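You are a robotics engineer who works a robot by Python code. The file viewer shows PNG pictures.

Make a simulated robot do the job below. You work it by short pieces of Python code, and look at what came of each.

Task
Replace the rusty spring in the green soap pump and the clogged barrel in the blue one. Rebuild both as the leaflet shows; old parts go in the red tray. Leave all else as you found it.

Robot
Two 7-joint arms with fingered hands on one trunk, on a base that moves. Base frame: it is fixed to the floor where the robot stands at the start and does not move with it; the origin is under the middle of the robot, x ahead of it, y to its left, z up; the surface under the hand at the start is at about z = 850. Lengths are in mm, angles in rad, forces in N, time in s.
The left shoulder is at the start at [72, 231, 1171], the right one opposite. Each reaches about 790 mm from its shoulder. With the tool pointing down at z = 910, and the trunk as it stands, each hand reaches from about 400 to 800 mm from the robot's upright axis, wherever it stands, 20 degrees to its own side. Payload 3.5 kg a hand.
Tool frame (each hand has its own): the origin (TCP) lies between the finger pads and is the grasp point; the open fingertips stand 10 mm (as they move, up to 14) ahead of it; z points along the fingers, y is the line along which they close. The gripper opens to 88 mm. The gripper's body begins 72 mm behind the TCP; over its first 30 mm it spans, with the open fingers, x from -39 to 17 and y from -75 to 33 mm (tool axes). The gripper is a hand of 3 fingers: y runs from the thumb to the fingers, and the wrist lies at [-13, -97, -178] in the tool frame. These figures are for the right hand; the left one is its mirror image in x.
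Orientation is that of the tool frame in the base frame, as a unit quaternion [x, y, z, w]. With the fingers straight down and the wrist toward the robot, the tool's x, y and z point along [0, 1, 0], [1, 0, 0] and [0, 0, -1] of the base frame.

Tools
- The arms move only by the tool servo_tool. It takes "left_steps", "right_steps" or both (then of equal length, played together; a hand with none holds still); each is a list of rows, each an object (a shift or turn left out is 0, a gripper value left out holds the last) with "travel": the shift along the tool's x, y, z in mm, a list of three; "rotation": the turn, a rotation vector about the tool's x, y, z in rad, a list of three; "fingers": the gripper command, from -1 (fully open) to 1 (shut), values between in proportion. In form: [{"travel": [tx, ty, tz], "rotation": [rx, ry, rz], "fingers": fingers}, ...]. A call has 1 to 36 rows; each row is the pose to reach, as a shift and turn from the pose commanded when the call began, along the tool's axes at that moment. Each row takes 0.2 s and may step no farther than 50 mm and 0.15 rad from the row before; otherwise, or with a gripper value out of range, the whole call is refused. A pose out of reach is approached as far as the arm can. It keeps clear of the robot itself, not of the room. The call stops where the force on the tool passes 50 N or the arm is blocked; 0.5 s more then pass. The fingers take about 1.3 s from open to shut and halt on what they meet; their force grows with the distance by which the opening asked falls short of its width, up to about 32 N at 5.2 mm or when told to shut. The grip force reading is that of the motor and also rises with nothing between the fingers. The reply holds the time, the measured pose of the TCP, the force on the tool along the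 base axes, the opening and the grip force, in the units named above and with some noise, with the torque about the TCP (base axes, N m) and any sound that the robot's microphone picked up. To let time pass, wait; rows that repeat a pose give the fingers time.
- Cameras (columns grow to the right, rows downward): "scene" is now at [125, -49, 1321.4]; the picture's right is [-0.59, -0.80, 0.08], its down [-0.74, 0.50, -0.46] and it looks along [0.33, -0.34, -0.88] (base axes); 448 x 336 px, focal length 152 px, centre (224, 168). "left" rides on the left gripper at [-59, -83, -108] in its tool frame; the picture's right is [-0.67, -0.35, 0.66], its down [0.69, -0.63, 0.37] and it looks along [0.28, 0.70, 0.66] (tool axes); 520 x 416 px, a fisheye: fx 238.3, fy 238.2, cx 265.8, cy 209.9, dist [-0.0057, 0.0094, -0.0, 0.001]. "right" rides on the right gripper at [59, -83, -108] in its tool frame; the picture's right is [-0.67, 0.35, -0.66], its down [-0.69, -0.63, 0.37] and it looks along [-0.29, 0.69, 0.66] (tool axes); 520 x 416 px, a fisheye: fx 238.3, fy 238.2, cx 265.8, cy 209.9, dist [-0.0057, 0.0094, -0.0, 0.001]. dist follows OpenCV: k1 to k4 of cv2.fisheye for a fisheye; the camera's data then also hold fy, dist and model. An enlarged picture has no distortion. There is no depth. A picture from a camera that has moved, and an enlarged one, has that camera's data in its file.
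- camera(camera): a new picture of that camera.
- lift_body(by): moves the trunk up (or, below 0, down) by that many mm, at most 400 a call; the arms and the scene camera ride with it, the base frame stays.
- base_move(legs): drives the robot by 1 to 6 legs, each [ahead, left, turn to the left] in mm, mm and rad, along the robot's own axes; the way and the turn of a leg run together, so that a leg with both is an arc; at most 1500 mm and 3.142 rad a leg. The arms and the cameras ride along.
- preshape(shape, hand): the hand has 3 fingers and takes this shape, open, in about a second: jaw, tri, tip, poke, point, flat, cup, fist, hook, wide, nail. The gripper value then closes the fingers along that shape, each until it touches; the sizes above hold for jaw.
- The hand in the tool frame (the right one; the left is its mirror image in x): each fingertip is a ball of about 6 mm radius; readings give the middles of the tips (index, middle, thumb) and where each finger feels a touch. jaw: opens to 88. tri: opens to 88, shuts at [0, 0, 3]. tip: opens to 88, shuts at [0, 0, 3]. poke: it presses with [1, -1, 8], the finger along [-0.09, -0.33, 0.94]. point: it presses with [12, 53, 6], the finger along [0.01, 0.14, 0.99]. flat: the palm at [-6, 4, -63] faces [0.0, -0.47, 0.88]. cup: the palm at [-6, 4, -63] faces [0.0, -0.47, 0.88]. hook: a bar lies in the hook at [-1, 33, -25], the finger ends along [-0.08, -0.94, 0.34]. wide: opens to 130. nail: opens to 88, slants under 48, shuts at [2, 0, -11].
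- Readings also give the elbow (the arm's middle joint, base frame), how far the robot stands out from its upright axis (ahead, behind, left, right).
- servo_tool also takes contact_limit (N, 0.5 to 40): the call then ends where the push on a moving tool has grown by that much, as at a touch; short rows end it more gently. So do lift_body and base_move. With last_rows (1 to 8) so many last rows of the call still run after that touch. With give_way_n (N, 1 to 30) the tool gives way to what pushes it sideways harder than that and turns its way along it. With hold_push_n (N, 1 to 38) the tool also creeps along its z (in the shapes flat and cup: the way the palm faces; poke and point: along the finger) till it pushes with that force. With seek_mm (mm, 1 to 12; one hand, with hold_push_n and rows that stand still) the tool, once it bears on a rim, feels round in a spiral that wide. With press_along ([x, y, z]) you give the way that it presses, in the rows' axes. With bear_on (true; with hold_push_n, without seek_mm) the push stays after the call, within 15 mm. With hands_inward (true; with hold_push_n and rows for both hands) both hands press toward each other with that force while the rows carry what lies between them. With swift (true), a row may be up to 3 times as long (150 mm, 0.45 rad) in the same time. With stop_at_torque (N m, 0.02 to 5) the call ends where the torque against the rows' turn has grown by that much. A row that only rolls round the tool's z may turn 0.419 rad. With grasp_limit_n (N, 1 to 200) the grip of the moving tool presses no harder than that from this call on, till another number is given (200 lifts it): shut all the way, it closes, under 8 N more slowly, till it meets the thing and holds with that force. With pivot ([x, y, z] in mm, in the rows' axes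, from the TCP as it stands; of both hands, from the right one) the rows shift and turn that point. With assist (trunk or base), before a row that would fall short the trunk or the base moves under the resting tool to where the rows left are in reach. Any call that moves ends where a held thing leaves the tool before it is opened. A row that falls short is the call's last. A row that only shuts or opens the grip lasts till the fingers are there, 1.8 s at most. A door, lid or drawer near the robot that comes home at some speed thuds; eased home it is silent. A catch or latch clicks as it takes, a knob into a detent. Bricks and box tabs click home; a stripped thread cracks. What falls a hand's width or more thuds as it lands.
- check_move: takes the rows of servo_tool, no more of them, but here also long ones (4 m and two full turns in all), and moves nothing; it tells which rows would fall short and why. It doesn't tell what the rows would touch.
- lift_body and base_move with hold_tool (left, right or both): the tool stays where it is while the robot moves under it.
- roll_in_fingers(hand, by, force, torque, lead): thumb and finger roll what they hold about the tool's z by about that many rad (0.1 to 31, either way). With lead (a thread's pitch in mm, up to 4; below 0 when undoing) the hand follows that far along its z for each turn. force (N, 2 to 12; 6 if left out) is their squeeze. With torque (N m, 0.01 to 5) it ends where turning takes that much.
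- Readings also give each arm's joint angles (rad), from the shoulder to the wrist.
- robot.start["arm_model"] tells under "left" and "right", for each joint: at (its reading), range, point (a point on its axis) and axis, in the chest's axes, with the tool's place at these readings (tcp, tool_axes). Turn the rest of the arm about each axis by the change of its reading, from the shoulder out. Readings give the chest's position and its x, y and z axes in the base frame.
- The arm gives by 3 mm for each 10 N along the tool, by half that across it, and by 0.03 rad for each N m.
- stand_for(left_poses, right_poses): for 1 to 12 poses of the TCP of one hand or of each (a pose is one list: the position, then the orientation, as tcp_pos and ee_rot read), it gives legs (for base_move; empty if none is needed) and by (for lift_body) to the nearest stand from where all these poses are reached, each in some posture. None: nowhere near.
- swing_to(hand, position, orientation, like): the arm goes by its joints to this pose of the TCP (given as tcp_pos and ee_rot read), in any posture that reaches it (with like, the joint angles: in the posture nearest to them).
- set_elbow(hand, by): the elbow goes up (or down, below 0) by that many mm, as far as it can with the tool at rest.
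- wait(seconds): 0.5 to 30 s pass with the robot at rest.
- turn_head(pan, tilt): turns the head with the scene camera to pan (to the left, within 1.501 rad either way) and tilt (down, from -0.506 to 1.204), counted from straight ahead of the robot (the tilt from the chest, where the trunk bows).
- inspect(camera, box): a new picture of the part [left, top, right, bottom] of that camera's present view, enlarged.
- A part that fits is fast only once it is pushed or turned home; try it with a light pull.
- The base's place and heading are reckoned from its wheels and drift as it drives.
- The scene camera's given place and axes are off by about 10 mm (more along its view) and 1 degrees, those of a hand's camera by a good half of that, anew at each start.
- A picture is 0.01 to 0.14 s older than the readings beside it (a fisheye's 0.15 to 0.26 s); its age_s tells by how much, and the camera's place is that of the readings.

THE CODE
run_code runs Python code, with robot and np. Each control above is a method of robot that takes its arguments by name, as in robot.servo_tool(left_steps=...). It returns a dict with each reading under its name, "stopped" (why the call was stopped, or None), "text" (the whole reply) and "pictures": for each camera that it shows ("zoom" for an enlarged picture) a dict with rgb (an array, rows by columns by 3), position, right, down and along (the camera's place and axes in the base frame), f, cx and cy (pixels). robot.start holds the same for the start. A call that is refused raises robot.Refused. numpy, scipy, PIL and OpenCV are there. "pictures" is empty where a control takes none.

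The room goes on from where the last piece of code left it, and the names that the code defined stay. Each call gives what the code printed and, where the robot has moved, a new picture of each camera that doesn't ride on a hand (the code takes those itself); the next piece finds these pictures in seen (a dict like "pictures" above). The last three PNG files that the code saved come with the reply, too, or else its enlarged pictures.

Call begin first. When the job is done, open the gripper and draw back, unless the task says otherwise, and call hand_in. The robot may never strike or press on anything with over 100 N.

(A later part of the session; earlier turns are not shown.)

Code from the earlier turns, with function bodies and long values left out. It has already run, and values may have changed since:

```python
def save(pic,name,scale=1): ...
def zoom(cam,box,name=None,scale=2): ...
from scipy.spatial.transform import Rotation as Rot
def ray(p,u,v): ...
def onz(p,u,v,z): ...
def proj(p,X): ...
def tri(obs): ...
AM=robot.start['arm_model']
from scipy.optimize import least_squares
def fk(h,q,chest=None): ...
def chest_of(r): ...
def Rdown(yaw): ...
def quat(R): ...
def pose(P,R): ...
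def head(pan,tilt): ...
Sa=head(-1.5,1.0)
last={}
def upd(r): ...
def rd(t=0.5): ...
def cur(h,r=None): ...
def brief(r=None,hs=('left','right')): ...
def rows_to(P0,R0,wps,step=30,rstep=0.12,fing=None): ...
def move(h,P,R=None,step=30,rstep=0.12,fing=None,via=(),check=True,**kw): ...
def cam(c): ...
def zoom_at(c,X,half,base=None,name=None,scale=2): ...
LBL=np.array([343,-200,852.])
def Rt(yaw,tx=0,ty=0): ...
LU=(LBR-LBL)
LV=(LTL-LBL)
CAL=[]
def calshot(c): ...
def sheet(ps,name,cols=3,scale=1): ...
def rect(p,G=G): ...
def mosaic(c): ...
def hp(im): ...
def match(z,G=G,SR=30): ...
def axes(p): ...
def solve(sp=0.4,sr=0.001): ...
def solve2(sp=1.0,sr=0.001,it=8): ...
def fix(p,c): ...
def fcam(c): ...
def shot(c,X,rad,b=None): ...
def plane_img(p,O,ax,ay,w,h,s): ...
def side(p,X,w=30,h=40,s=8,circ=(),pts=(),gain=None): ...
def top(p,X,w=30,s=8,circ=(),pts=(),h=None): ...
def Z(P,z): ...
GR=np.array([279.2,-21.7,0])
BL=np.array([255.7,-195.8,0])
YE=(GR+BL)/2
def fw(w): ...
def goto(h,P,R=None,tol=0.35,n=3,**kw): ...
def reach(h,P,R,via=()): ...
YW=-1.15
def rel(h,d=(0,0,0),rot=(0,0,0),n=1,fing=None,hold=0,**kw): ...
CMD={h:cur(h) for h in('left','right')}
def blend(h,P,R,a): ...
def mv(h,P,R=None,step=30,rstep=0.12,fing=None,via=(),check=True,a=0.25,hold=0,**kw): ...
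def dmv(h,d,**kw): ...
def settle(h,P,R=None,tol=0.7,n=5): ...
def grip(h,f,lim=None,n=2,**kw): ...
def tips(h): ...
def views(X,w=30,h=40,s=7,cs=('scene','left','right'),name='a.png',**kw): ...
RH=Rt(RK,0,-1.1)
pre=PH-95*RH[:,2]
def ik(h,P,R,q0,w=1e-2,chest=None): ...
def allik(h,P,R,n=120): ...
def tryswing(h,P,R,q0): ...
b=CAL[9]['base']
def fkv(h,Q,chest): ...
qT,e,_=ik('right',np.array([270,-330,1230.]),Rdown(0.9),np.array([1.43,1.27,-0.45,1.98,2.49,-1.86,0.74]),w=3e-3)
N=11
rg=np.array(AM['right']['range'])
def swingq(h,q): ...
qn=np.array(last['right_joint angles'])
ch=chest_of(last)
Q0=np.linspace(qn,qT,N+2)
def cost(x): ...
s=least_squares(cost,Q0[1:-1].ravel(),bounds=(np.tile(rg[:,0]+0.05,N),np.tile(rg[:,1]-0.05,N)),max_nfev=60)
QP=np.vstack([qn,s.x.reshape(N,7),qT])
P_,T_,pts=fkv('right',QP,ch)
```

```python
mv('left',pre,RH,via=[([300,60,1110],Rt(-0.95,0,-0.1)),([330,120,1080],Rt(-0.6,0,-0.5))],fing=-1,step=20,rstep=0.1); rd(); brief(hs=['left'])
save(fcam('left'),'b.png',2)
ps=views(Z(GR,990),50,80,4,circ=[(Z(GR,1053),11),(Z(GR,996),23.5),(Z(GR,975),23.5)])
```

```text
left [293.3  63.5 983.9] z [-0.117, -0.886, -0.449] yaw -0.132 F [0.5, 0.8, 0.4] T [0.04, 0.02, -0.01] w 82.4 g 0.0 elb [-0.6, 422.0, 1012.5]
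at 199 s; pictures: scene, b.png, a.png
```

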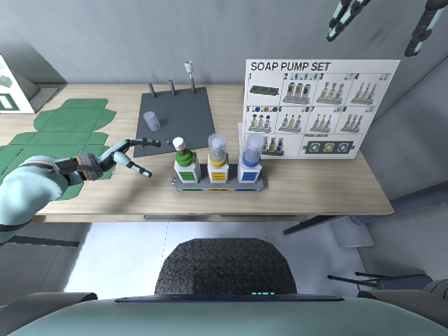

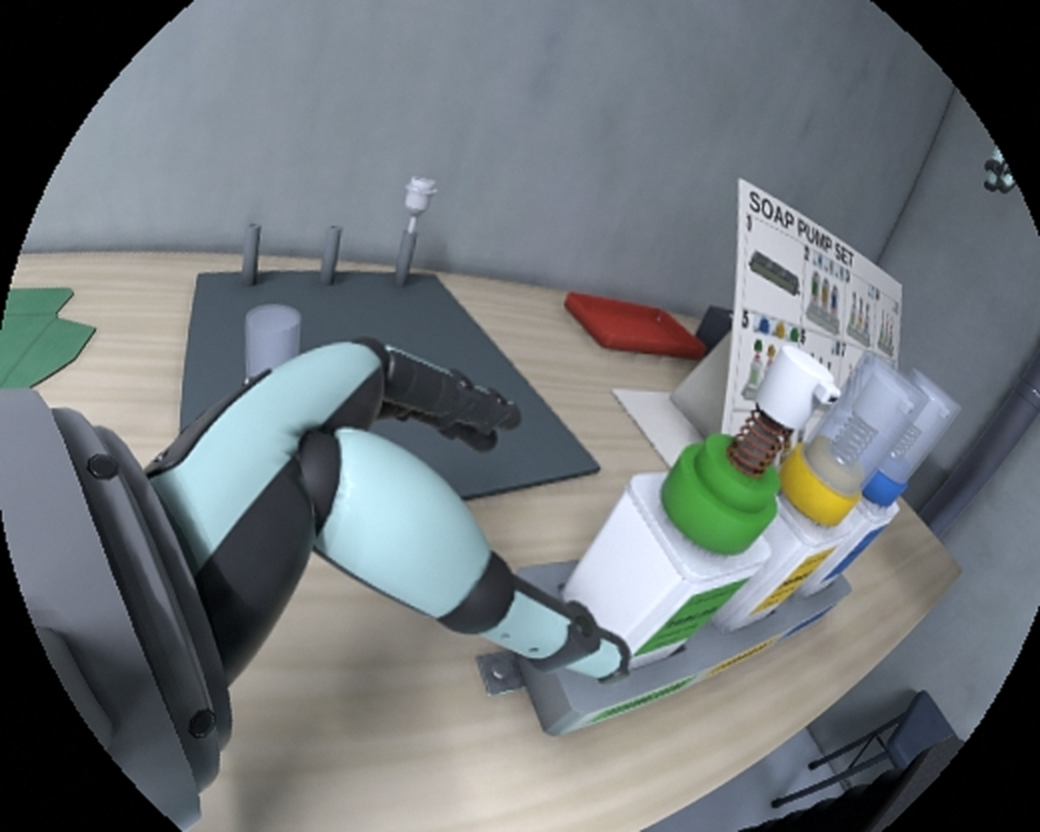

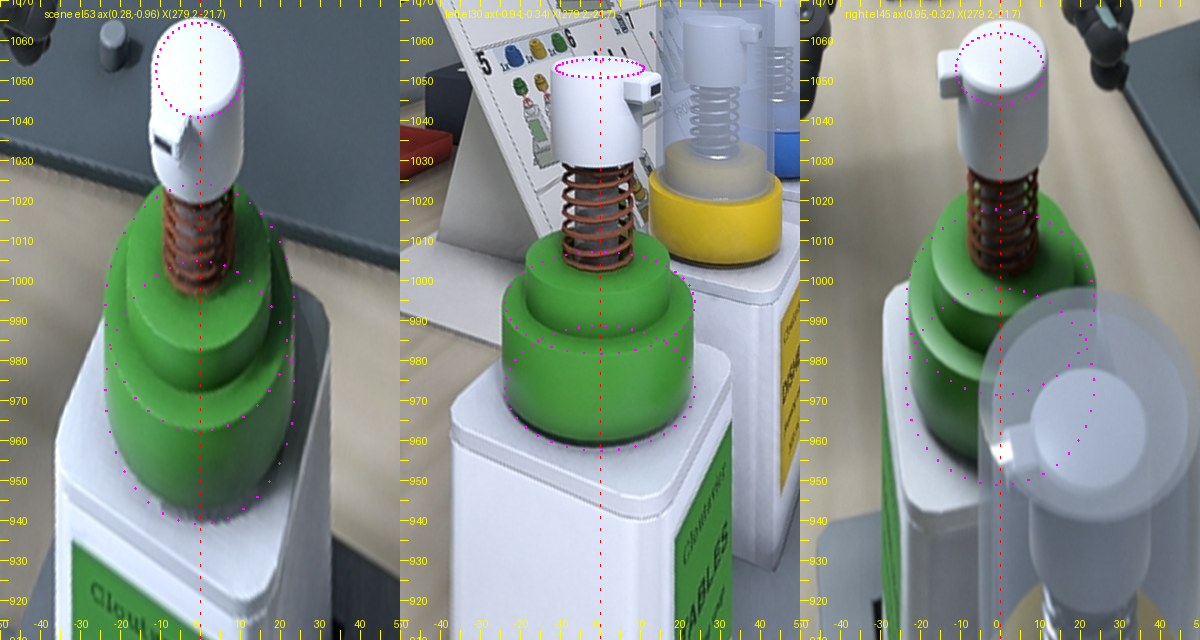

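```python
GR=np.array([279.8,-21.1,0]); PH=Z(GR,942)
mv('left',PH,RH,step=10,contact_limit=4); print(settle('left',PH,RH))
r=grip('left',1,lim=25); brief(hs=['left']); print(last['left_fingertips'])
YR=1.05
print(reach('right',Z(GR,1045),Rdown(YR),via=[(Z(GR,1120),Rdown(YR))]))
mv('right',Z(GR,1085),Rdown(YR),via=[([280,-150,1150],Rdown(YR)),(Z(GR,1125),Rdown(YR))],fing=fw(44),step=20); print(settle('right',Z(GR,1085),Rdown(YR))); brief()
ps=views(Z(GR,1040),45,60,5,circ=[(Z(GR,1053),11),(Z(GR,996),23.5)],pts=tips('right'))
```

```text
[-0.3  0.1 -0.1]
left [279.2 -20.5 942.3] z [-0.12, -0.886, -0.448] yaw -0.133 F [1.3, 0.8, 1.4] T [0.05, 0.21, -0.31] w 58.9 g 25.1 elb [23.3, 363.7, 930.7]
  > left_touch: [[-7.7, 27.2, -33.6], [8.6, 28.6, 2.7], [-0.2, -28.5, 3.0]]
[[-4.9, 38.5, 5.4], [9.4, 31.8, 2.9], [0.2, -31.6, 3.4]]
every row is in reach
[0.  0.  0.1]
left [276.9 -18.1 941.6] z [-0.126, -0.884, -0.45] yaw -0.139 F [-1.0, 0.1, -0.4] T [-0.04, 0.21, -0.16] w 50.8 g 25.4 elb [23.1, 367.9, 934.0]
right [ 279.8  -21.1 1085.1] z [0.006, -0.002, -1.0] yaw 1.051 F [-0.6, -0.5, 0.4] T [0.0, 0.0, -0.01] w 43.5 g 0.1 elb [230.3, -386.4, 1185.7]
  > left_touch: [[-7.6, 28.1, -34.0], [8.7, 29.0, 4.7], [0.0, -26.1, 3.9]]
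at 216 s; pictures: scene, a.png
```

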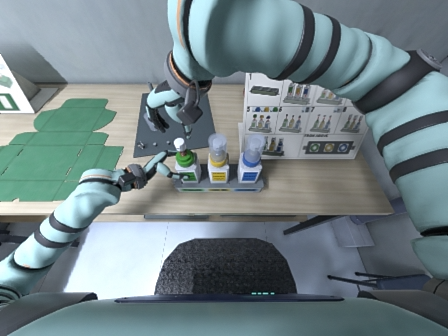

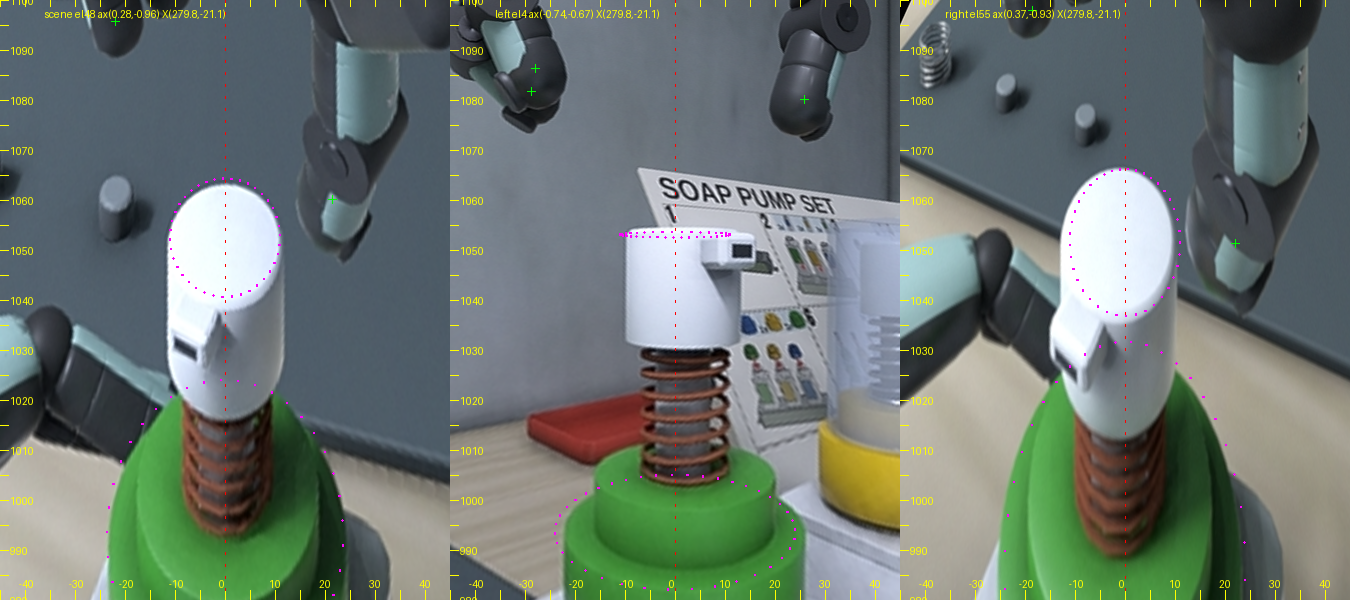

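```python
T=np.array([277.8,-21.3,1045.5])
mv('right',T,Rdown(YR),step=6,contact_limit=4); print(settle('right',T,Rdown(YR)))
r=grip('right',1,lim=18); brief(hs=['right']); print(last['right_fingertips'])
r=dmv('right',[0,0,15],step=3,a=0,check=False,hold=2,contact_limit=5); print(r['right_tcp_pos'],r.get('right_mean force'),r['right_grip_width'])
for i in range(5):
    r=dmv('right',[0,0,2],a=0,check=False,hold=2); print(r['right_tcp_pos'],r.get('right_mean force'),r['right_grip_width'],r['left_tcp_pos'],r.get('left_mean force'),[l for l in r['text'].split('\n') if 'sound' in l])
    if r['stopped'] or r['right_ft_force'][2]<-12: break
ps=views(Z(GR,1040),45,60,5,circ=[(Z(GR,996),23.5)],pts=tips('right'))
```

```text
[ 0.6  0.2 -0.9]
right [ 278.4  -21.1 1044.7] z [-0.004, -0.001, -1.0] yaw 1.051 F [-0.4, 0.4, -0.6] T [0.01, -0.01, -0.02] w 13.5 g 12.7 elb [236.0, -391.2, 1155.4]
  > left_touch: [[-8.1, 27.8, -34.4], [8.2, 29.4, 4.3], [0.2, -27.1, 3.2]]
  > right_touch: [[2.7, 8.8, 4.3], [-7.1, 7.1, 2.6], [-0.2, -12.4, 2.2]]
[[4.6, 12.0, 3.9], [-9.4, 10.2, 3.3], [0.1, -16.6, 2.0]]
[278.5, -20.0, 1059.8] [-0.37, 0.32, 0.4] 12.7
[279.2, -19.7, 1061.7] [-0.32, -0.44, -1.3] 12.7 [276.8, -18.1, 941.8] [-1.57, 0.83, 0.85] []
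[278.2, -19.8, 1063.7] [0.66, -0.43, -4.54] 10.0 [276.9, -17.9, 942.1] [-1.87, 0.77, 2.19] []
[277.5, -19.6, 1064.1] [0.64, -0.13, -5.74] 8.9 [277.6, -18.3, 943.2] [-1.78, 0.75, 3.37] []
[277.3, -21.8, 1067.1] [0.97, 1.06, -6.71] 10.6 [277.6, -18.6, 943.5] [-1.75, -1.17, 4.58] []
[277.0, -21.7, 1068.1] [-0.34, 0.45, -6.55] 9.3 [277.8, -18.3, 943.5] [-0.43, -0.19, 4.52] []
at 228 s; pictures: scene, a.png
```

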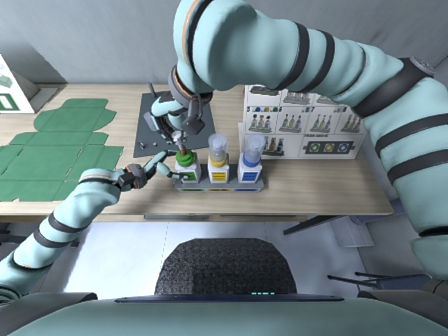

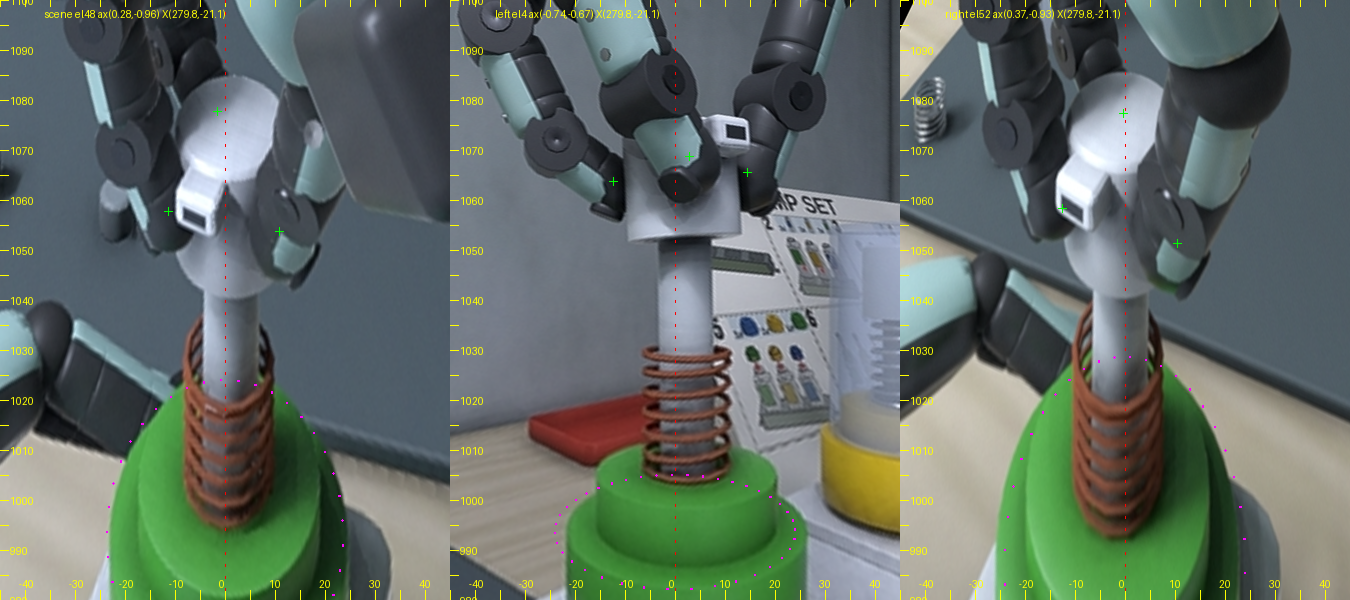

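```python
def snd(r): return [l for l in r['text'].split('\n') if any(k in l.lower() for k in('sound','click','thud','heard'))]
print(last['right_fingertips'],last.get('right_touch'))
for i in range(7):
    r=dmv('right',[0,0,2],a=0,check=False,hold=2,grasp_limit_n=15); print(r['right_tcp_pos'],r.get('right_mean force'),r['right_grip_width'],r['right_gripper_force'],r['left_tcp_pos'],snd(r))
    if r['stopped'] or r['right_ft_force'][2]<-12 or abs(r['right_mean force'][2])<1: break
print(last['right_fingertips'])
ps=views(Z(GR,1045),45,60,5,circ=[(Z(GR,996),23.5)],pts=tips('right'))
```

```text
[[11.3, 3.7, 2.0], [-10.4, 12.7, 3.6], [-1.6, -13.7, 2.0]] [[8.0, 2.2, 0.9], [-7.5, 9.6, 3.1], [-2.5, -9.8, 2.3]]
[279.1, -20.6, 1071.3] [-0.3, 0.2, -3.08] 9.3 11.0 [277.7, -18.3, 942.9] []
[276.9, -20.4, 1074.6] [-0.26, -0.03, -0.28] 12.3 10.6 [277.6, -18.4, 942.7] ['heard: pop']
[[4.0, 8.9, 2.6], [-8.7, 10.9, 3.2], [2.8, -15.1, 3.3]]
at 230 s; pictures: scene, a.png
```

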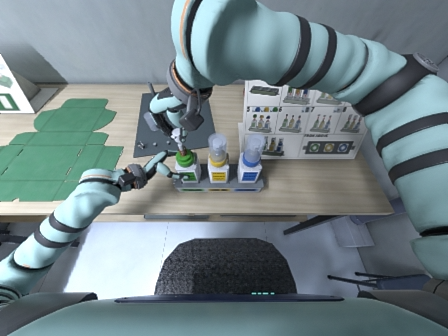

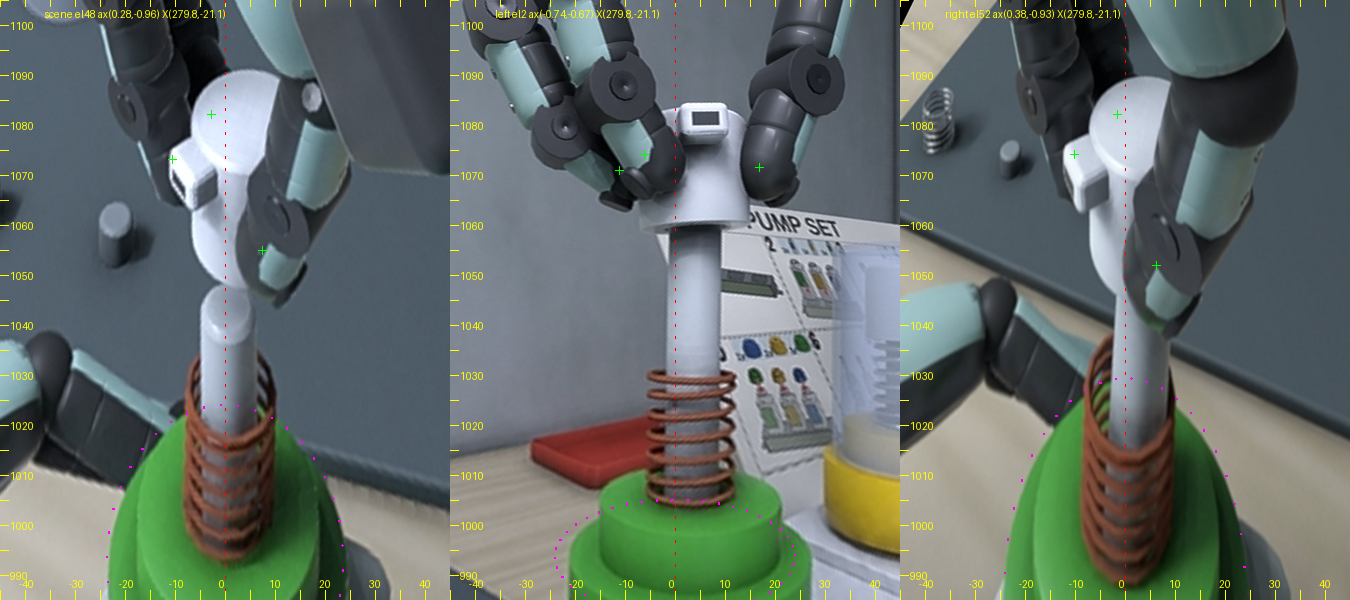

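```python
rd(1.0); brief(); print(last['right_fingertips'])
ps=views(Z(GR,1055),30,45,8,circ=[(Z(GR,1042),5.5)])
```

```text
left [278.8 -19.5 941.5] z [-0.125, -0.885, -0.449] yaw -0.138 F [-1.1, 0.4, 1.7] T [0.01, 0.2, -0.08] w 50.0 g 24.6 elb [25.0, 367.9, 935.1]
right [ 276.9  -20.3 1074.5] z [-0.004, -0.001, -1.0] yaw 1.051 F [-1.1, 0.0, -0.7] T [-0.01, -0.03, 0.01] w 11.5 g 10.8 elb [236.1, -388.9, 1176.2]
  > left_touch: [[-7.6, 27.8, -33.8], [8.8, 29.0, 5.0], [-0.5, -27.0, 2.7]]
  > right_touch: [[2.1, 6.0, 3.2], [-7.4, 8.9, 2.4], [-1.6, -12.8, 2.2]]
[[4.0, 8.9, 2.6], [-9.8, 11.9, 2.6], [0.6, -14.7, 2.9]]
at 231 s; pictures: scene, a.png
```

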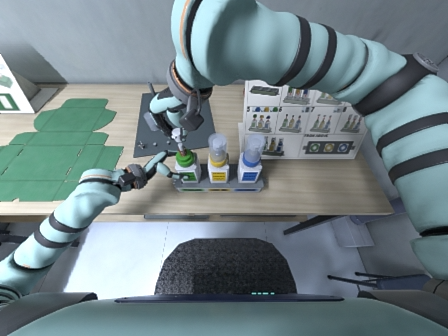

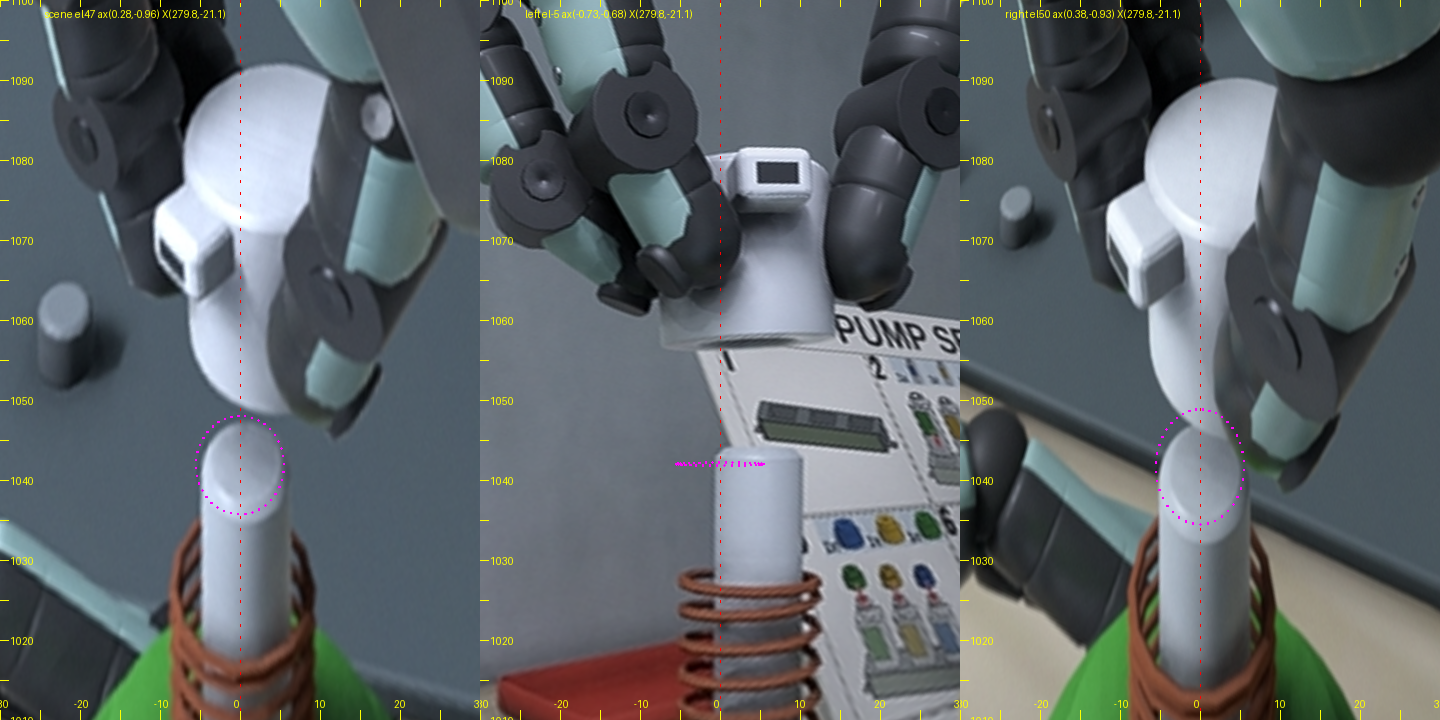

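```python
HG=np.array([215,-370,0.])
CMD['right']=(CMD['right'][0],Rdown(YR))
print(reach('right',Z(HG,868),Rdown(YR),via=[(Z(GR,1110),Rdown(YR)),(Z(HG,1110),Rdown(YR))]))
mv('right',Z(HG,1110),Rdown(YR),via=[([277,-20,1112],Rdown(YR))],step=20); brief(hs=['right']); print(last['right_fingertips'])
grip('left',-1,n=4)
mv('right',Z(HG,890),Rdown(YR),step=20); rd(); brief(); print(last['right_fingertips'])
ps=views(Z(HG,875),40,40,7,cs=('scene','right'))
```

```text
every row is in reach
right [ 212.7 -369.5 1110.2] z [-0.001, 0.002, -1.0] yaw 1.049 F [0.1, 0.5, -0.2] T [0.01, 0.0, -0.02] w 12.2 g 10.8 elb [-42.9, -622.4, 1198.3]
  > left_touch: [[-6.9, 27.1, -34.1], [9.0, 29.3, 5.2], [-0.1, -27.1, 3.3]]
  > right_touch: [[2.1, 5.2, 1.9], [-9.0, 8.5, 2.8], [-1.3, -10.9, 1.6]]
[[4.8, 6.6, 3.3], [-10.0, 11.7, 2.5], [1.1, -14.4, 2.2]]
left [277.7 -19.3 941.7] z [-0.119, -0.885, -0.45] yaw -0.133 F [0.0, -0.2, 0.2] T [0.03, 0.02, 0.02] w 86.3 g 0.1 elb [22.2, 366.4, 931.6]
right [ 215.2 -368.4  888.7] z [-0.003, 0.003, -1.0] yaw 1.049 F [0.8, -0.6, 0.4] T [-0.03, 0.0, -0.01] w 13.4 g 10.7 elb [-65.0, -612.7, 1050.9]
  > right_touch: [[2.2, 5.3, 2.1], [-8.9, 9.8, 3.4], [-0.9, -10.6, 1.3]]
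[[4.8, 7.0, 2.6], [-10.4, 13.0, 2.2], [-0.1, -14.7, 1.4]]
at 243 s; pictures: scene, a.png
```

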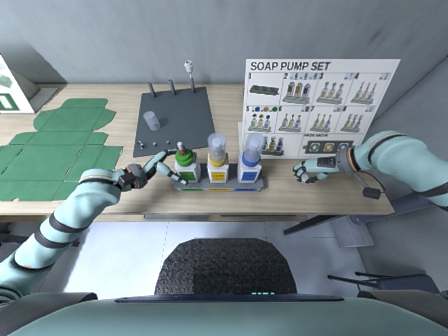

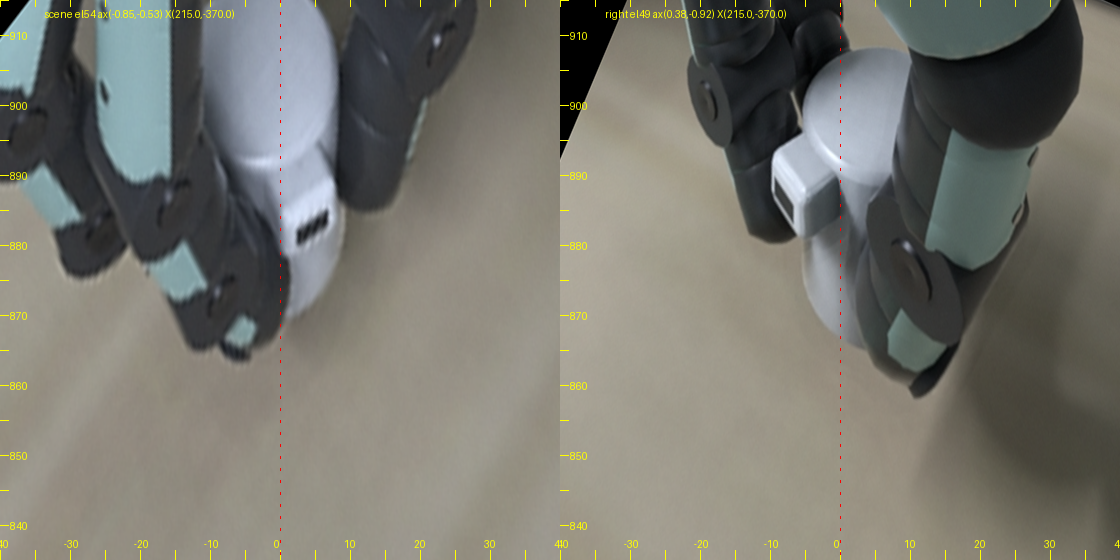

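```python
r=mv('right',Z(HG,862),step=1.5,contact_limit=2); rd(); brief(hs=['right'])
ps=views(Z(HG,865),40,40,7,cs=('scene','right'),name='b.png')
if r['stopped'] and last['right_tcp_pos'][2]<876:
    r=upd(robot.servo_tool(right_steps=[{'fingers':fw(w)} for w in (18,22,26,30,35,40,44)]))
    rd(); CMD['right']=(cur('right')[0],Rdown(YR))
    dmv('right',[0,0,50],step=8); rd()
    ps=views(Z(HG,865),40,40,7,cs=('scene','right'))
```

```text
STOPPED stopped in row 19 (right hand): the force on the tool changed by as much as was asked; the commanded pose now lies on the row's line, as far along as the tool got
right [ 216.  -370.6  863.7] z [-0.003, 0.003, -1.0] yaw 1.049 F [0.1, -0.8, 0.8] T [0.01, -0.03, -0.02] w 11.9 g 10.6 elb [-65.8, -604.0, 1033.1]
  > right_touch: [[0.8, 4.2, 2.7], [-7.9, 9.9, 3.1], [-1.9, -11.2, 2.3]]
at 254 s; pictures: scene, b.png, a.png
```

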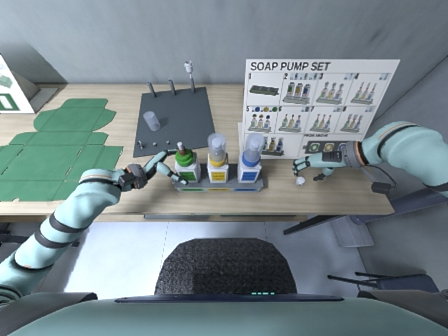

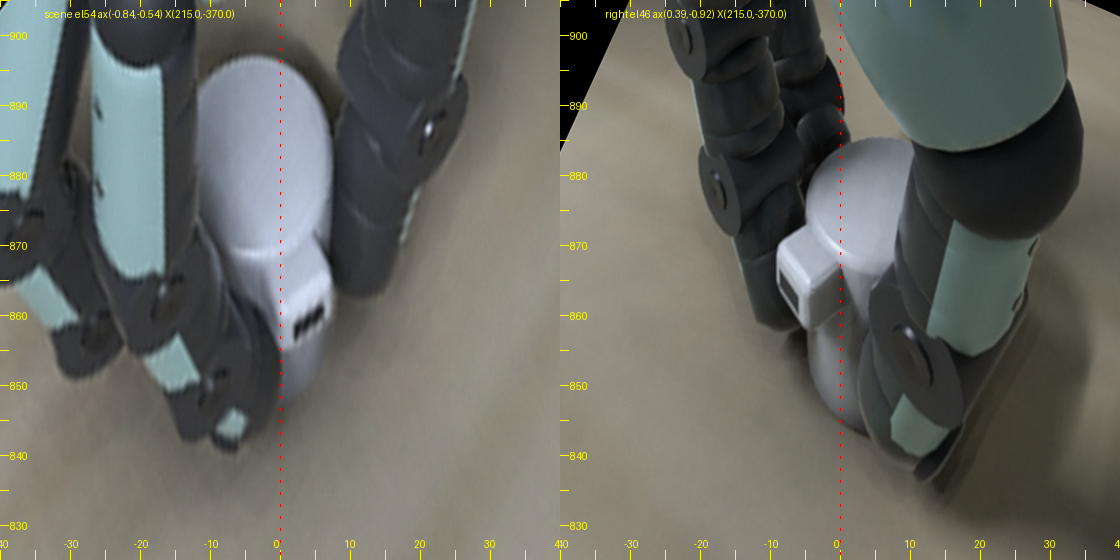

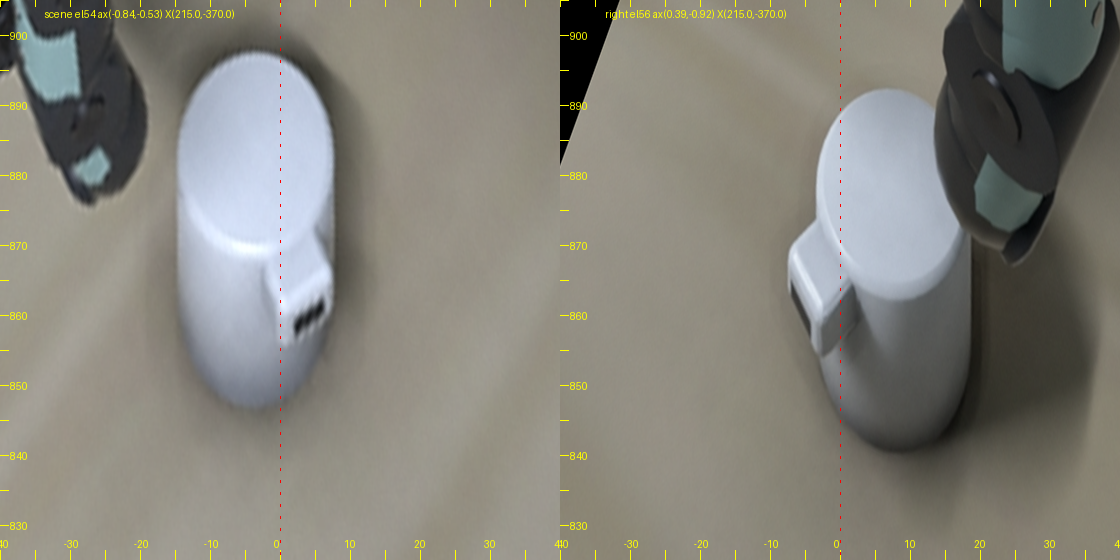

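```python
HG=np.array([222.4,-375.1,0])
CMD['left']=(PH.copy(),RH)
mv('left',pre,RH,step=12); rd()
TR=np.array([690,-360,865.])
t1=shot('left',TR,220); b1=shot('left',[770,-40,930],90)
mv('left',[400,40,1130],Rdown(-0.9),via=[([330,120,1080],Rt(-0.6,0,-0.5))],step=20,rstep=0.1,fing=fw(44)); rd(); brief(hs=['left'])
t2=shot('left',TR,220); b2=shot('left',[770,-40,930],90); b3=shot('scene',[770,-40,930],90)
sheet([top(t1,[650,-360,872],200,2),top(t2,[650,-360,872],200,2)],'a.png',2)
sheet([side(b,[772,-40,930],40,80,5) for b in (b1,b2,b3)],'b.png',3)
save(t2,'c.png',2)
```

```text
left [ 398.1   40.9 1130.5] z [0.001, -0.004, -1.0] yaw -0.903 F [-0.6, -0.3, -0.2] T [0.01, 0.01, 0.0] w 44.3 g 0.1 elb [225.5, 348.2, 1170.8]
at 260 s; pictures: scene, a.png, b.png, c.png
```

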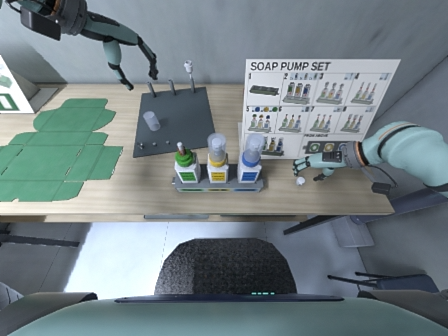

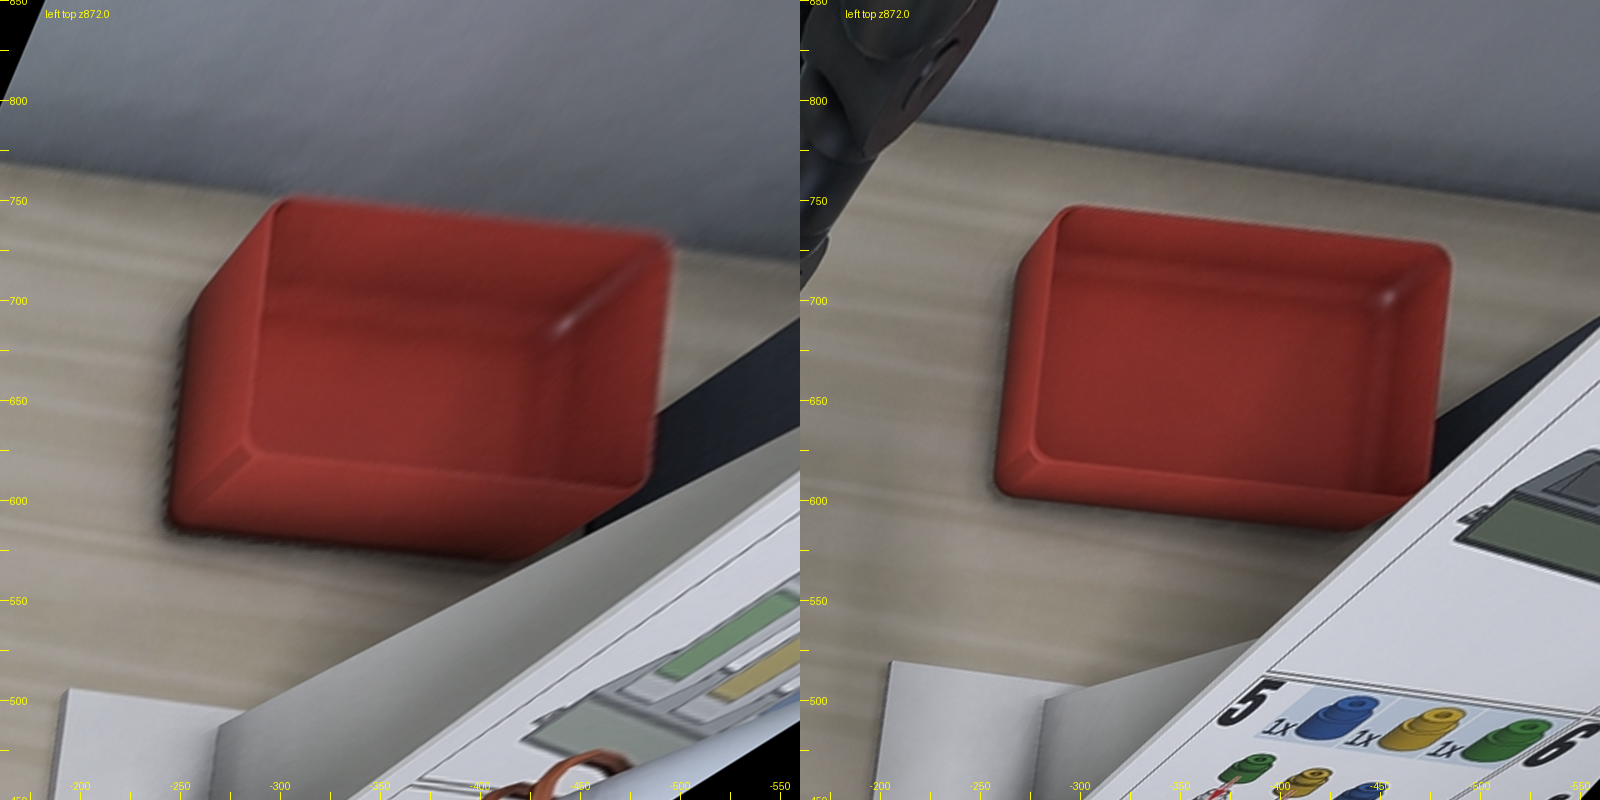

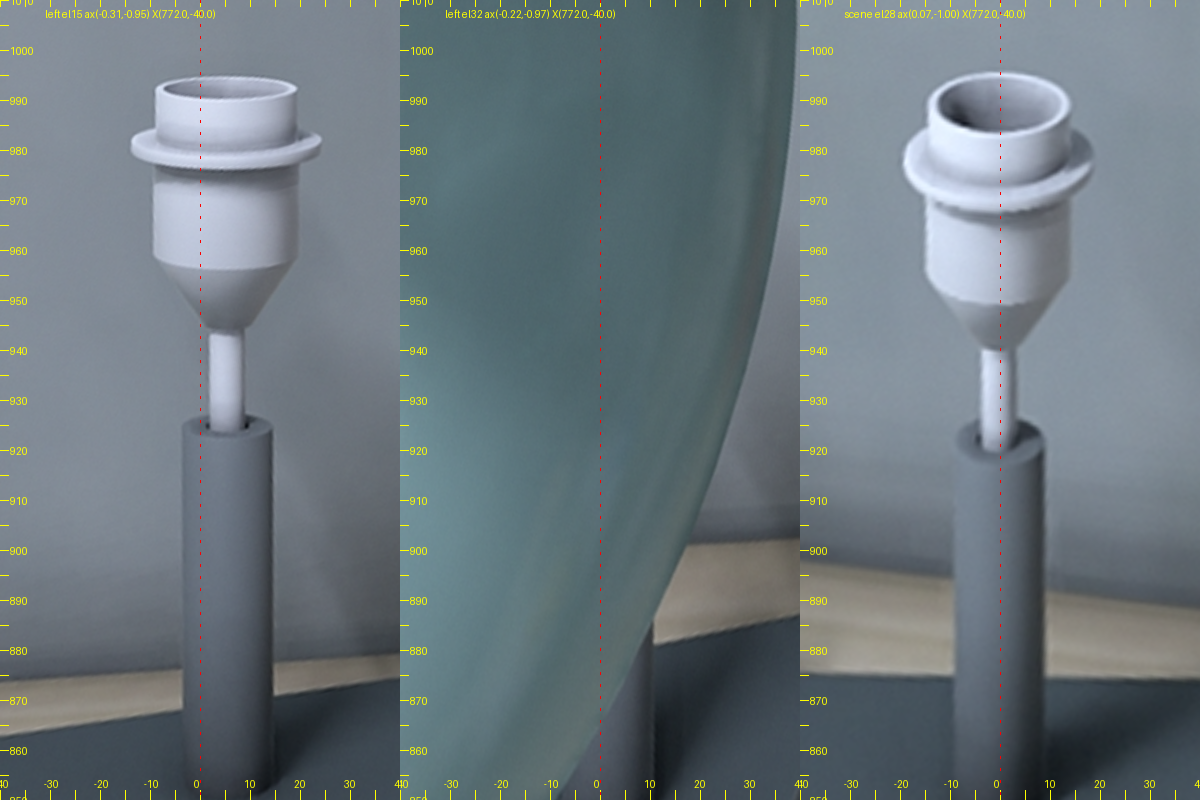

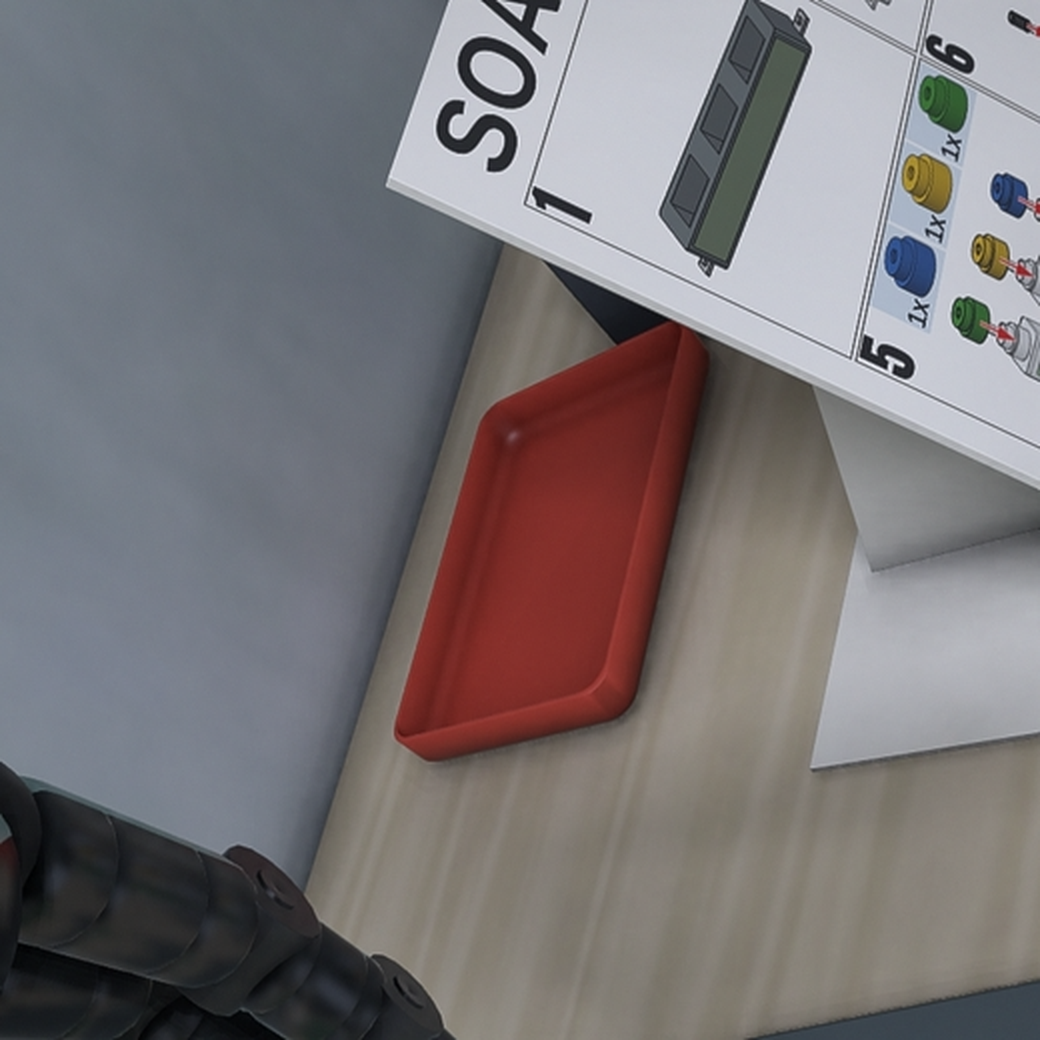

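```python
from scipy.spatial import cKDTree
def cyl(C,r,z0,z1):
    t=np.linspace(0,2*np.pi,16,endpoint=False); return np.array([[C[0]+r*np.cos(a),C[1]+r*np.sin(a),z] for a in t for z in np.linspace(z0,z1,max(2,int((z1-z0)/10)))]+[[C[0],C[1],z1]])
def obstacles(skip=()):
    O={}
    for n,C in dict(g=GR,y=YE,b=BL).items(): O[n]=np.vstack([cyl(C,36,850,970),cyl(C,23,970,1059)])
    O['leaf']=np.array([LBL+[3,0,0]+s*LU*1.01+t*LV for s in np.linspace(0,1,40) for t in np.linspace(0,1,30)]+[np.array([530,-290-s*250,855])*(1-t)+(LBL+LV*0.6+LU*(0.15+0.6*s))*t for s in np.linspace(0,1,15) for t in np.linspace(0,1,12)])
    O['tubes']=np.vstack([cyl([758,-41],19,857,997),cyl([755,57],10,857,928),cyl([752,150],10,857,928)])
    O['wall']=np.array([[865+0.125*y,y,z] for y in np.arange(-600,500,25) for z in np.arange(850,1400,25)])
    O['table']=np.array([[x+0.125*y,y,853] for y in np.arange(-680,700,20) for x in np.arange(172,860,20)])
    return {k:cKDTree(v) for k,v in O.items() if k not in skip}
HS=np.array([[0,30,0,12],[0,-30,0,12],[0,42,-35,16],[0,-42,-35,18],[0,30,-70,25],[0,-35,-70,25],[-10,-22,-90,45],[-12,-55,-130,45],[-13,-97,-178,48],[59,-83,-108,28],[40,-110,-150,20]],float)
def clear(h,P,R,el=None,sh=None,O=None):
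    O=O or obstacles(); S=HS.copy()
    if h=='left': S[:,0]*=-1
    C=P+S[:,:3]@R.T; rad=list(S[:,3]); C=list(C); nm=['tip','tip','fing','fing','palm','palm','body','body','wrist','cam','cam']
    if el is not None:
        w=C[8]
        for s in np.linspace(0.15,1,7): C.append(w+(el-w)*s); rad.append(55); nm.append('fore')
        if sh is not None:
            for s in np.linspace(0.15,1,7): C.append(el+(sh-el)*s); rad.append(62); nm.append('upper')
    out={}
    for k,t in O.items():
        d=t.query(np.array(C))[0]-np.array(rad); i=d.argmin(); out[k]=(int(d[i]),nm[i])
    return out
CAMR={'right':np.array([[-0.67,0.35,-0.66],[-0.69,-0.63,0.37],[-0.29,0.69,0.66]]),'left':np.array([[-0.67,-0.35,0.66],[0.69,-0.63,0.37],[0.28,0.70,0.66]])}
CAMP={'right':np.array([59,-83,-108.]),'left':np.array([-59,-83,-108.])}
def pix(h,P,R,X):
    c=CAMR[h]@(R.T@(X-P)-CAMP[h]); r=np.hypot(c[0],c[1]); th=np.arctan2(r,c[2]); return np.array([265.8,209.9])+238*th*c[:2]/r
O=obstacles(); qn=np.array(last['right_joint angles'])
for cp in ([100,-260,1085],[110,-290,1085]):
  for yaw,tx,ty in [(0.0,0,1.1),(-0.3,0,1.1),(-0.2,0,0.7),(0,-0.4,0.7),(0.3,-0.6,0.3),(0.3,-0.4,0.6),(-0.4,0,1.3)]:
    R=Rt(yaw,tx,ty); P=np.array(cp)-R@CAMP['right']
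    cl=clear('right',P,R,O=O); m=min(cl.items(),key=lambda x:x[1][0])
    print(cp,(yaw,tx,ty),P.round(),pix('right',P,R,Z(GR,1030)).round(),pix('right',P,R,Z(BL,1030)).round(),m,reach('right',P,R,via=[([200,-370,980],Rdown(0.8))])[:90])
```

```text
[100, -260, 1085] (0.0, 0, 1.1) [ 183. -191.  983.] [156. 156.] [284. 136.] ('b', (1, 'fing')) right hand would fall short: row 4, 5, 6 (row 4: joint 4 at its end (1 is at the shoulder)
[100, -260, 1085] (-0.3, 0, 1.1) [ 200. -218.  983.] [ 96. 196.] [219. 159.] ('b', (2, 'tip')) right hand would fall short: row 5, 6, 7 (row 5: joint 1, 4 at its end (1 is at the should
[100, -260, 1085] (-0.2, 0, 0.7) [ 186. -253.  964.] [ 73. 102.] [205. 104.] ('b', (27, 'tip')) right hand would fall short: row 4, 5, 6 (row 4: joint 1, 4 at its end (1 is at the should
[100, -260, 1085] (0, -0.4, 0.7) [ 223. -249. 1003.] [ 82. 153.] [206. 184.] ('b', (22, 'tip')) right hand would fall short: row 3, 4, 5 (row 3: joint 1, 4 at its end (1 is at the should
[100, -260, 1085] (0.3, -0.6, 0.3) [ 238. -253. 1030.] [107. 120.] [204. 203.] ('b', (17, 'tip')) right hand would fall short: row 3, 4 (row 3: joint 1, 4 at its end (1 is at the shoulder)
[100, -260, 1085] (0.3, -0.4, 0.6) [ 217. -223. 1002.] [146. 133.] [263. 187.] ('b', (-6, 'tip')) right hand would fall short: row 3, 4 (row 3: joint 1, 4 at its end (1 is at the shoulder)
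[100, -260, 1085] (-0.4, 0, 1.3) [ 211. -211.  999.] [109. 249.] [225. 194.] ('b', (-1, 'tip')) right hand would fall short: row 5, 6, 7 (row 5: joint 1, 4 at its end (1 is at the should
[110, -290, 1085] (0.0, 0, 1.1) [ 193. -221.  983.] [138. 163.] [244. 147.] ('b', (3, 'tip')) right hand would fall short: row 4, 5, 6 (row 4: joint 4 at its end (1 is at the shoulder)
[110, -290, 1085] (-0.3, 0, 1.1) [ 210. -248.  983.] [ 79. 207.] [181. 176.] ('b', (19, 'tip')) right hand would fall short: row 5, 6, 7 (row 5: joint 1, 4 at its end (1 is at the should
[110, -290, 1085] (-0.2, 0, 0.7) [ 196. -283.  964.] [ 53. 107.] [162. 107.] ('b', (49, 'tip')) right hand would fall short: row 4, 5, 6 (row 4: joint 1, 4 at its end (1 is at the should
[110, -290, 1085] (0, -0.4, 0.7) [ 233. -279. 1003.] [ 62. 152.] [164. 180.] ('b', (50, 'tip')) right hand would fall short: row 4, 5 (row 4: joint 1, 4 at its end (1 is at the shoulder)
[110, -290, 1085] (0.3, -0.6, 0.3) [ 248. -283. 1030.] [ 90. 110.] [168. 182.] ('b', (49, 'tip')) right hand would fall short: row 3, 4 (row 3: joint 1, 4 at its end (1 is at the shoulder)
[110, -290, 1085] (0.3, -0.4, 0.6) [ 227. -253. 1002.] [127. 129.] [223. 175.] ('b', (17, 'tip')) right hand would fall short: row 3, 4 (row 3: joint 4 at its end (1 is at the shoulder); s
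[110, -290, 1085] (-0.4, 0, 1.3) [ 221. -241.  999.] [ 94. 261.] [190. 217.] ('b', (22, 'tip')) right hand would fall short: row 5, 6, 7 (row 5: joint 4 at its end (1 is at the shoulder)
at 260 s; pictures: scene
```

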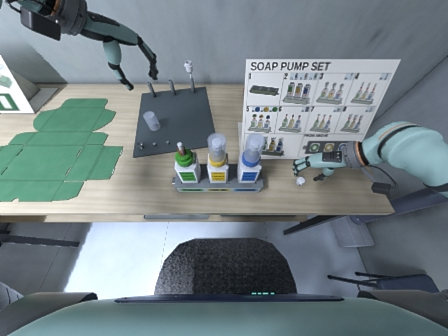

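```python
OBSP=np.array([240,-280,1120.]); OBSR=Rdown(1.0)
mv('right',OBSP,OBSR,via=[([215,-370,1000],Rdown(YR)),([220,-350,1110],Rdown(YR))],step=25)
mv('left',Z(GR,1075),Rdown(YW),via=[(Z(GR,1120),Rdown(YW))],fing=fw(36),step=20); settle('left',Z(GR,1075),Rdown(YW)); brief()
ps=views(Z(GR,1030),25,35,9,circ=[(Z(GR,1043),5.5),(Z(GR,1007),18)])
```

```text
left [ 279.6  -20.8 1075.9] z [0.003, -0.005, -1.0] yaw -1.148 F [-0.6, 0.4, 0.3] T [-0.01, 0.02, 0.03] w 34.7 g 0.1 elb [233.7, 340.5, 1149.1]
right [ 240.8 -278.1 1121.7] z [-0.001, 0.002, -1.0] yaw 1.001 F [0.5, 0.7, -0.4] T [-0.03, 0.01, 0.02] w 42.2 g 0.0 elb [64.0, -596.0, 1187.0]
at 267 s; pictures: scene, a.png
```

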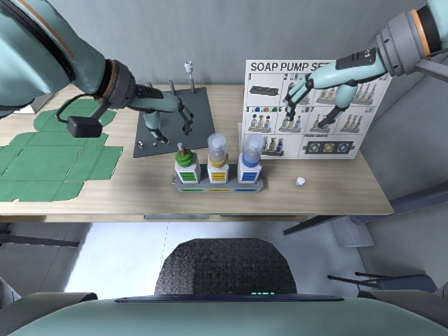

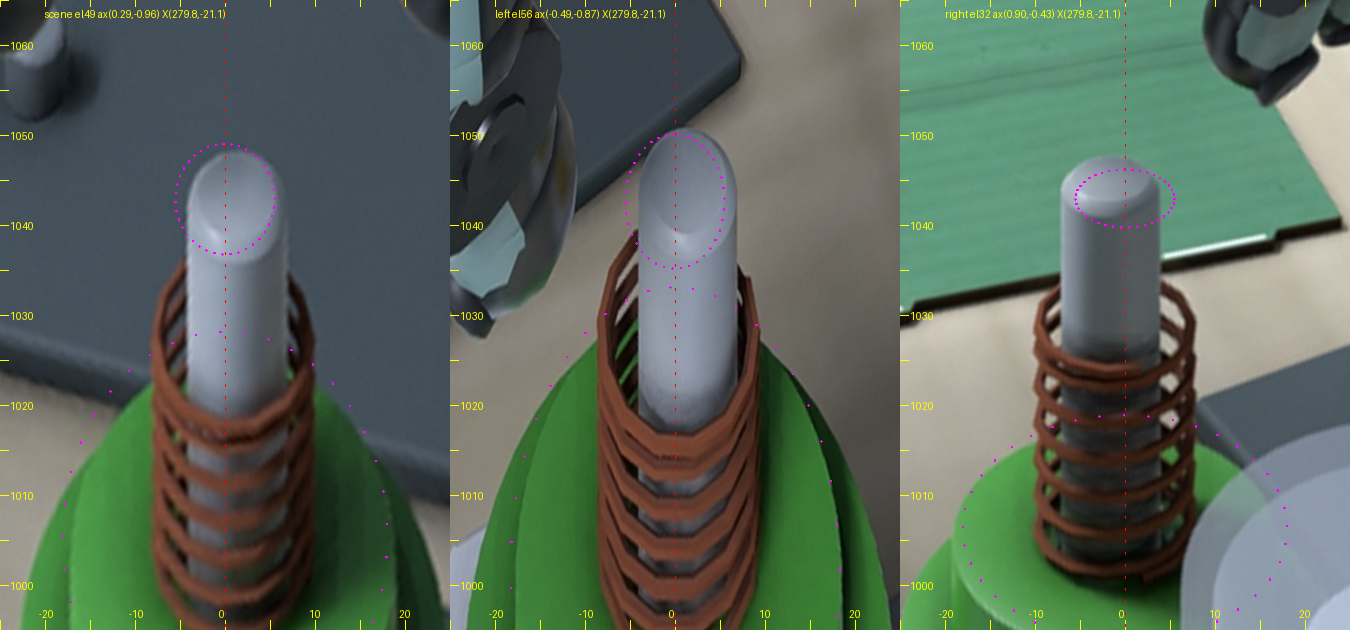

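```python
T=np.array([277.8,-22.5,1026])
mv('left',T,Rdown(YW),step=6,contact_limit=4); print(settle('left',T,Rdown(YW)))
r=grip('left',1,lim=6); rd(); brief(hs=['left']); print(last['left_fingertips'])
ps=views(Z(GR,1030),30,35,8,name='b.png')
r=dmv('left',[0,0,48],step=3,a=0,check=False,contact_limit=3); rd(); brief(hs=['left']); print(last['left_fingertips'])
ps=views(Z(GR,1055),30,35,8)
```

```text
[0.9 0.  0.8]
left [ 278.6  -22.5 1026.8] z [-0.008, -0.002, -1.0] yaw -1.148 F [-0.6, -0.3, 0.5] T [-0.02, -0.03, 0.03] w 9.0 g 5.7 elb [227.3, 342.2, 1108.1]
  > left_touch: [[-3.3, 5.1, 3.7], [7.8, 5.8, 3.6], [1.0, -9.7, 3.0]]
[[-5.3, 8.9, 4.1], [10.2, 10.8, 4.0], [-0.2, -15.0, 3.0]]
left [ 278.1  -23.  1074.5] z [-0.008, -0.002, -1.0] yaw -1.150 F [-0.5, 0.1, 0.3] T [-0.01, -0.01, -0.01] w 9.0 g 5.7 elb [233.2, 339.0, 1150.2]
  > left_touch: [[-2.9, 5.1, 3.7], [8.1, 6.3, 3.9], [0.2, -9.4, 2.9]]
[[-5.3, 8.9, 4.1], [10.2, 10.8, 4.0], [-0.2, -15.0, 3.0]]
at 281 s; pictures: scene, b.png, a.png
```

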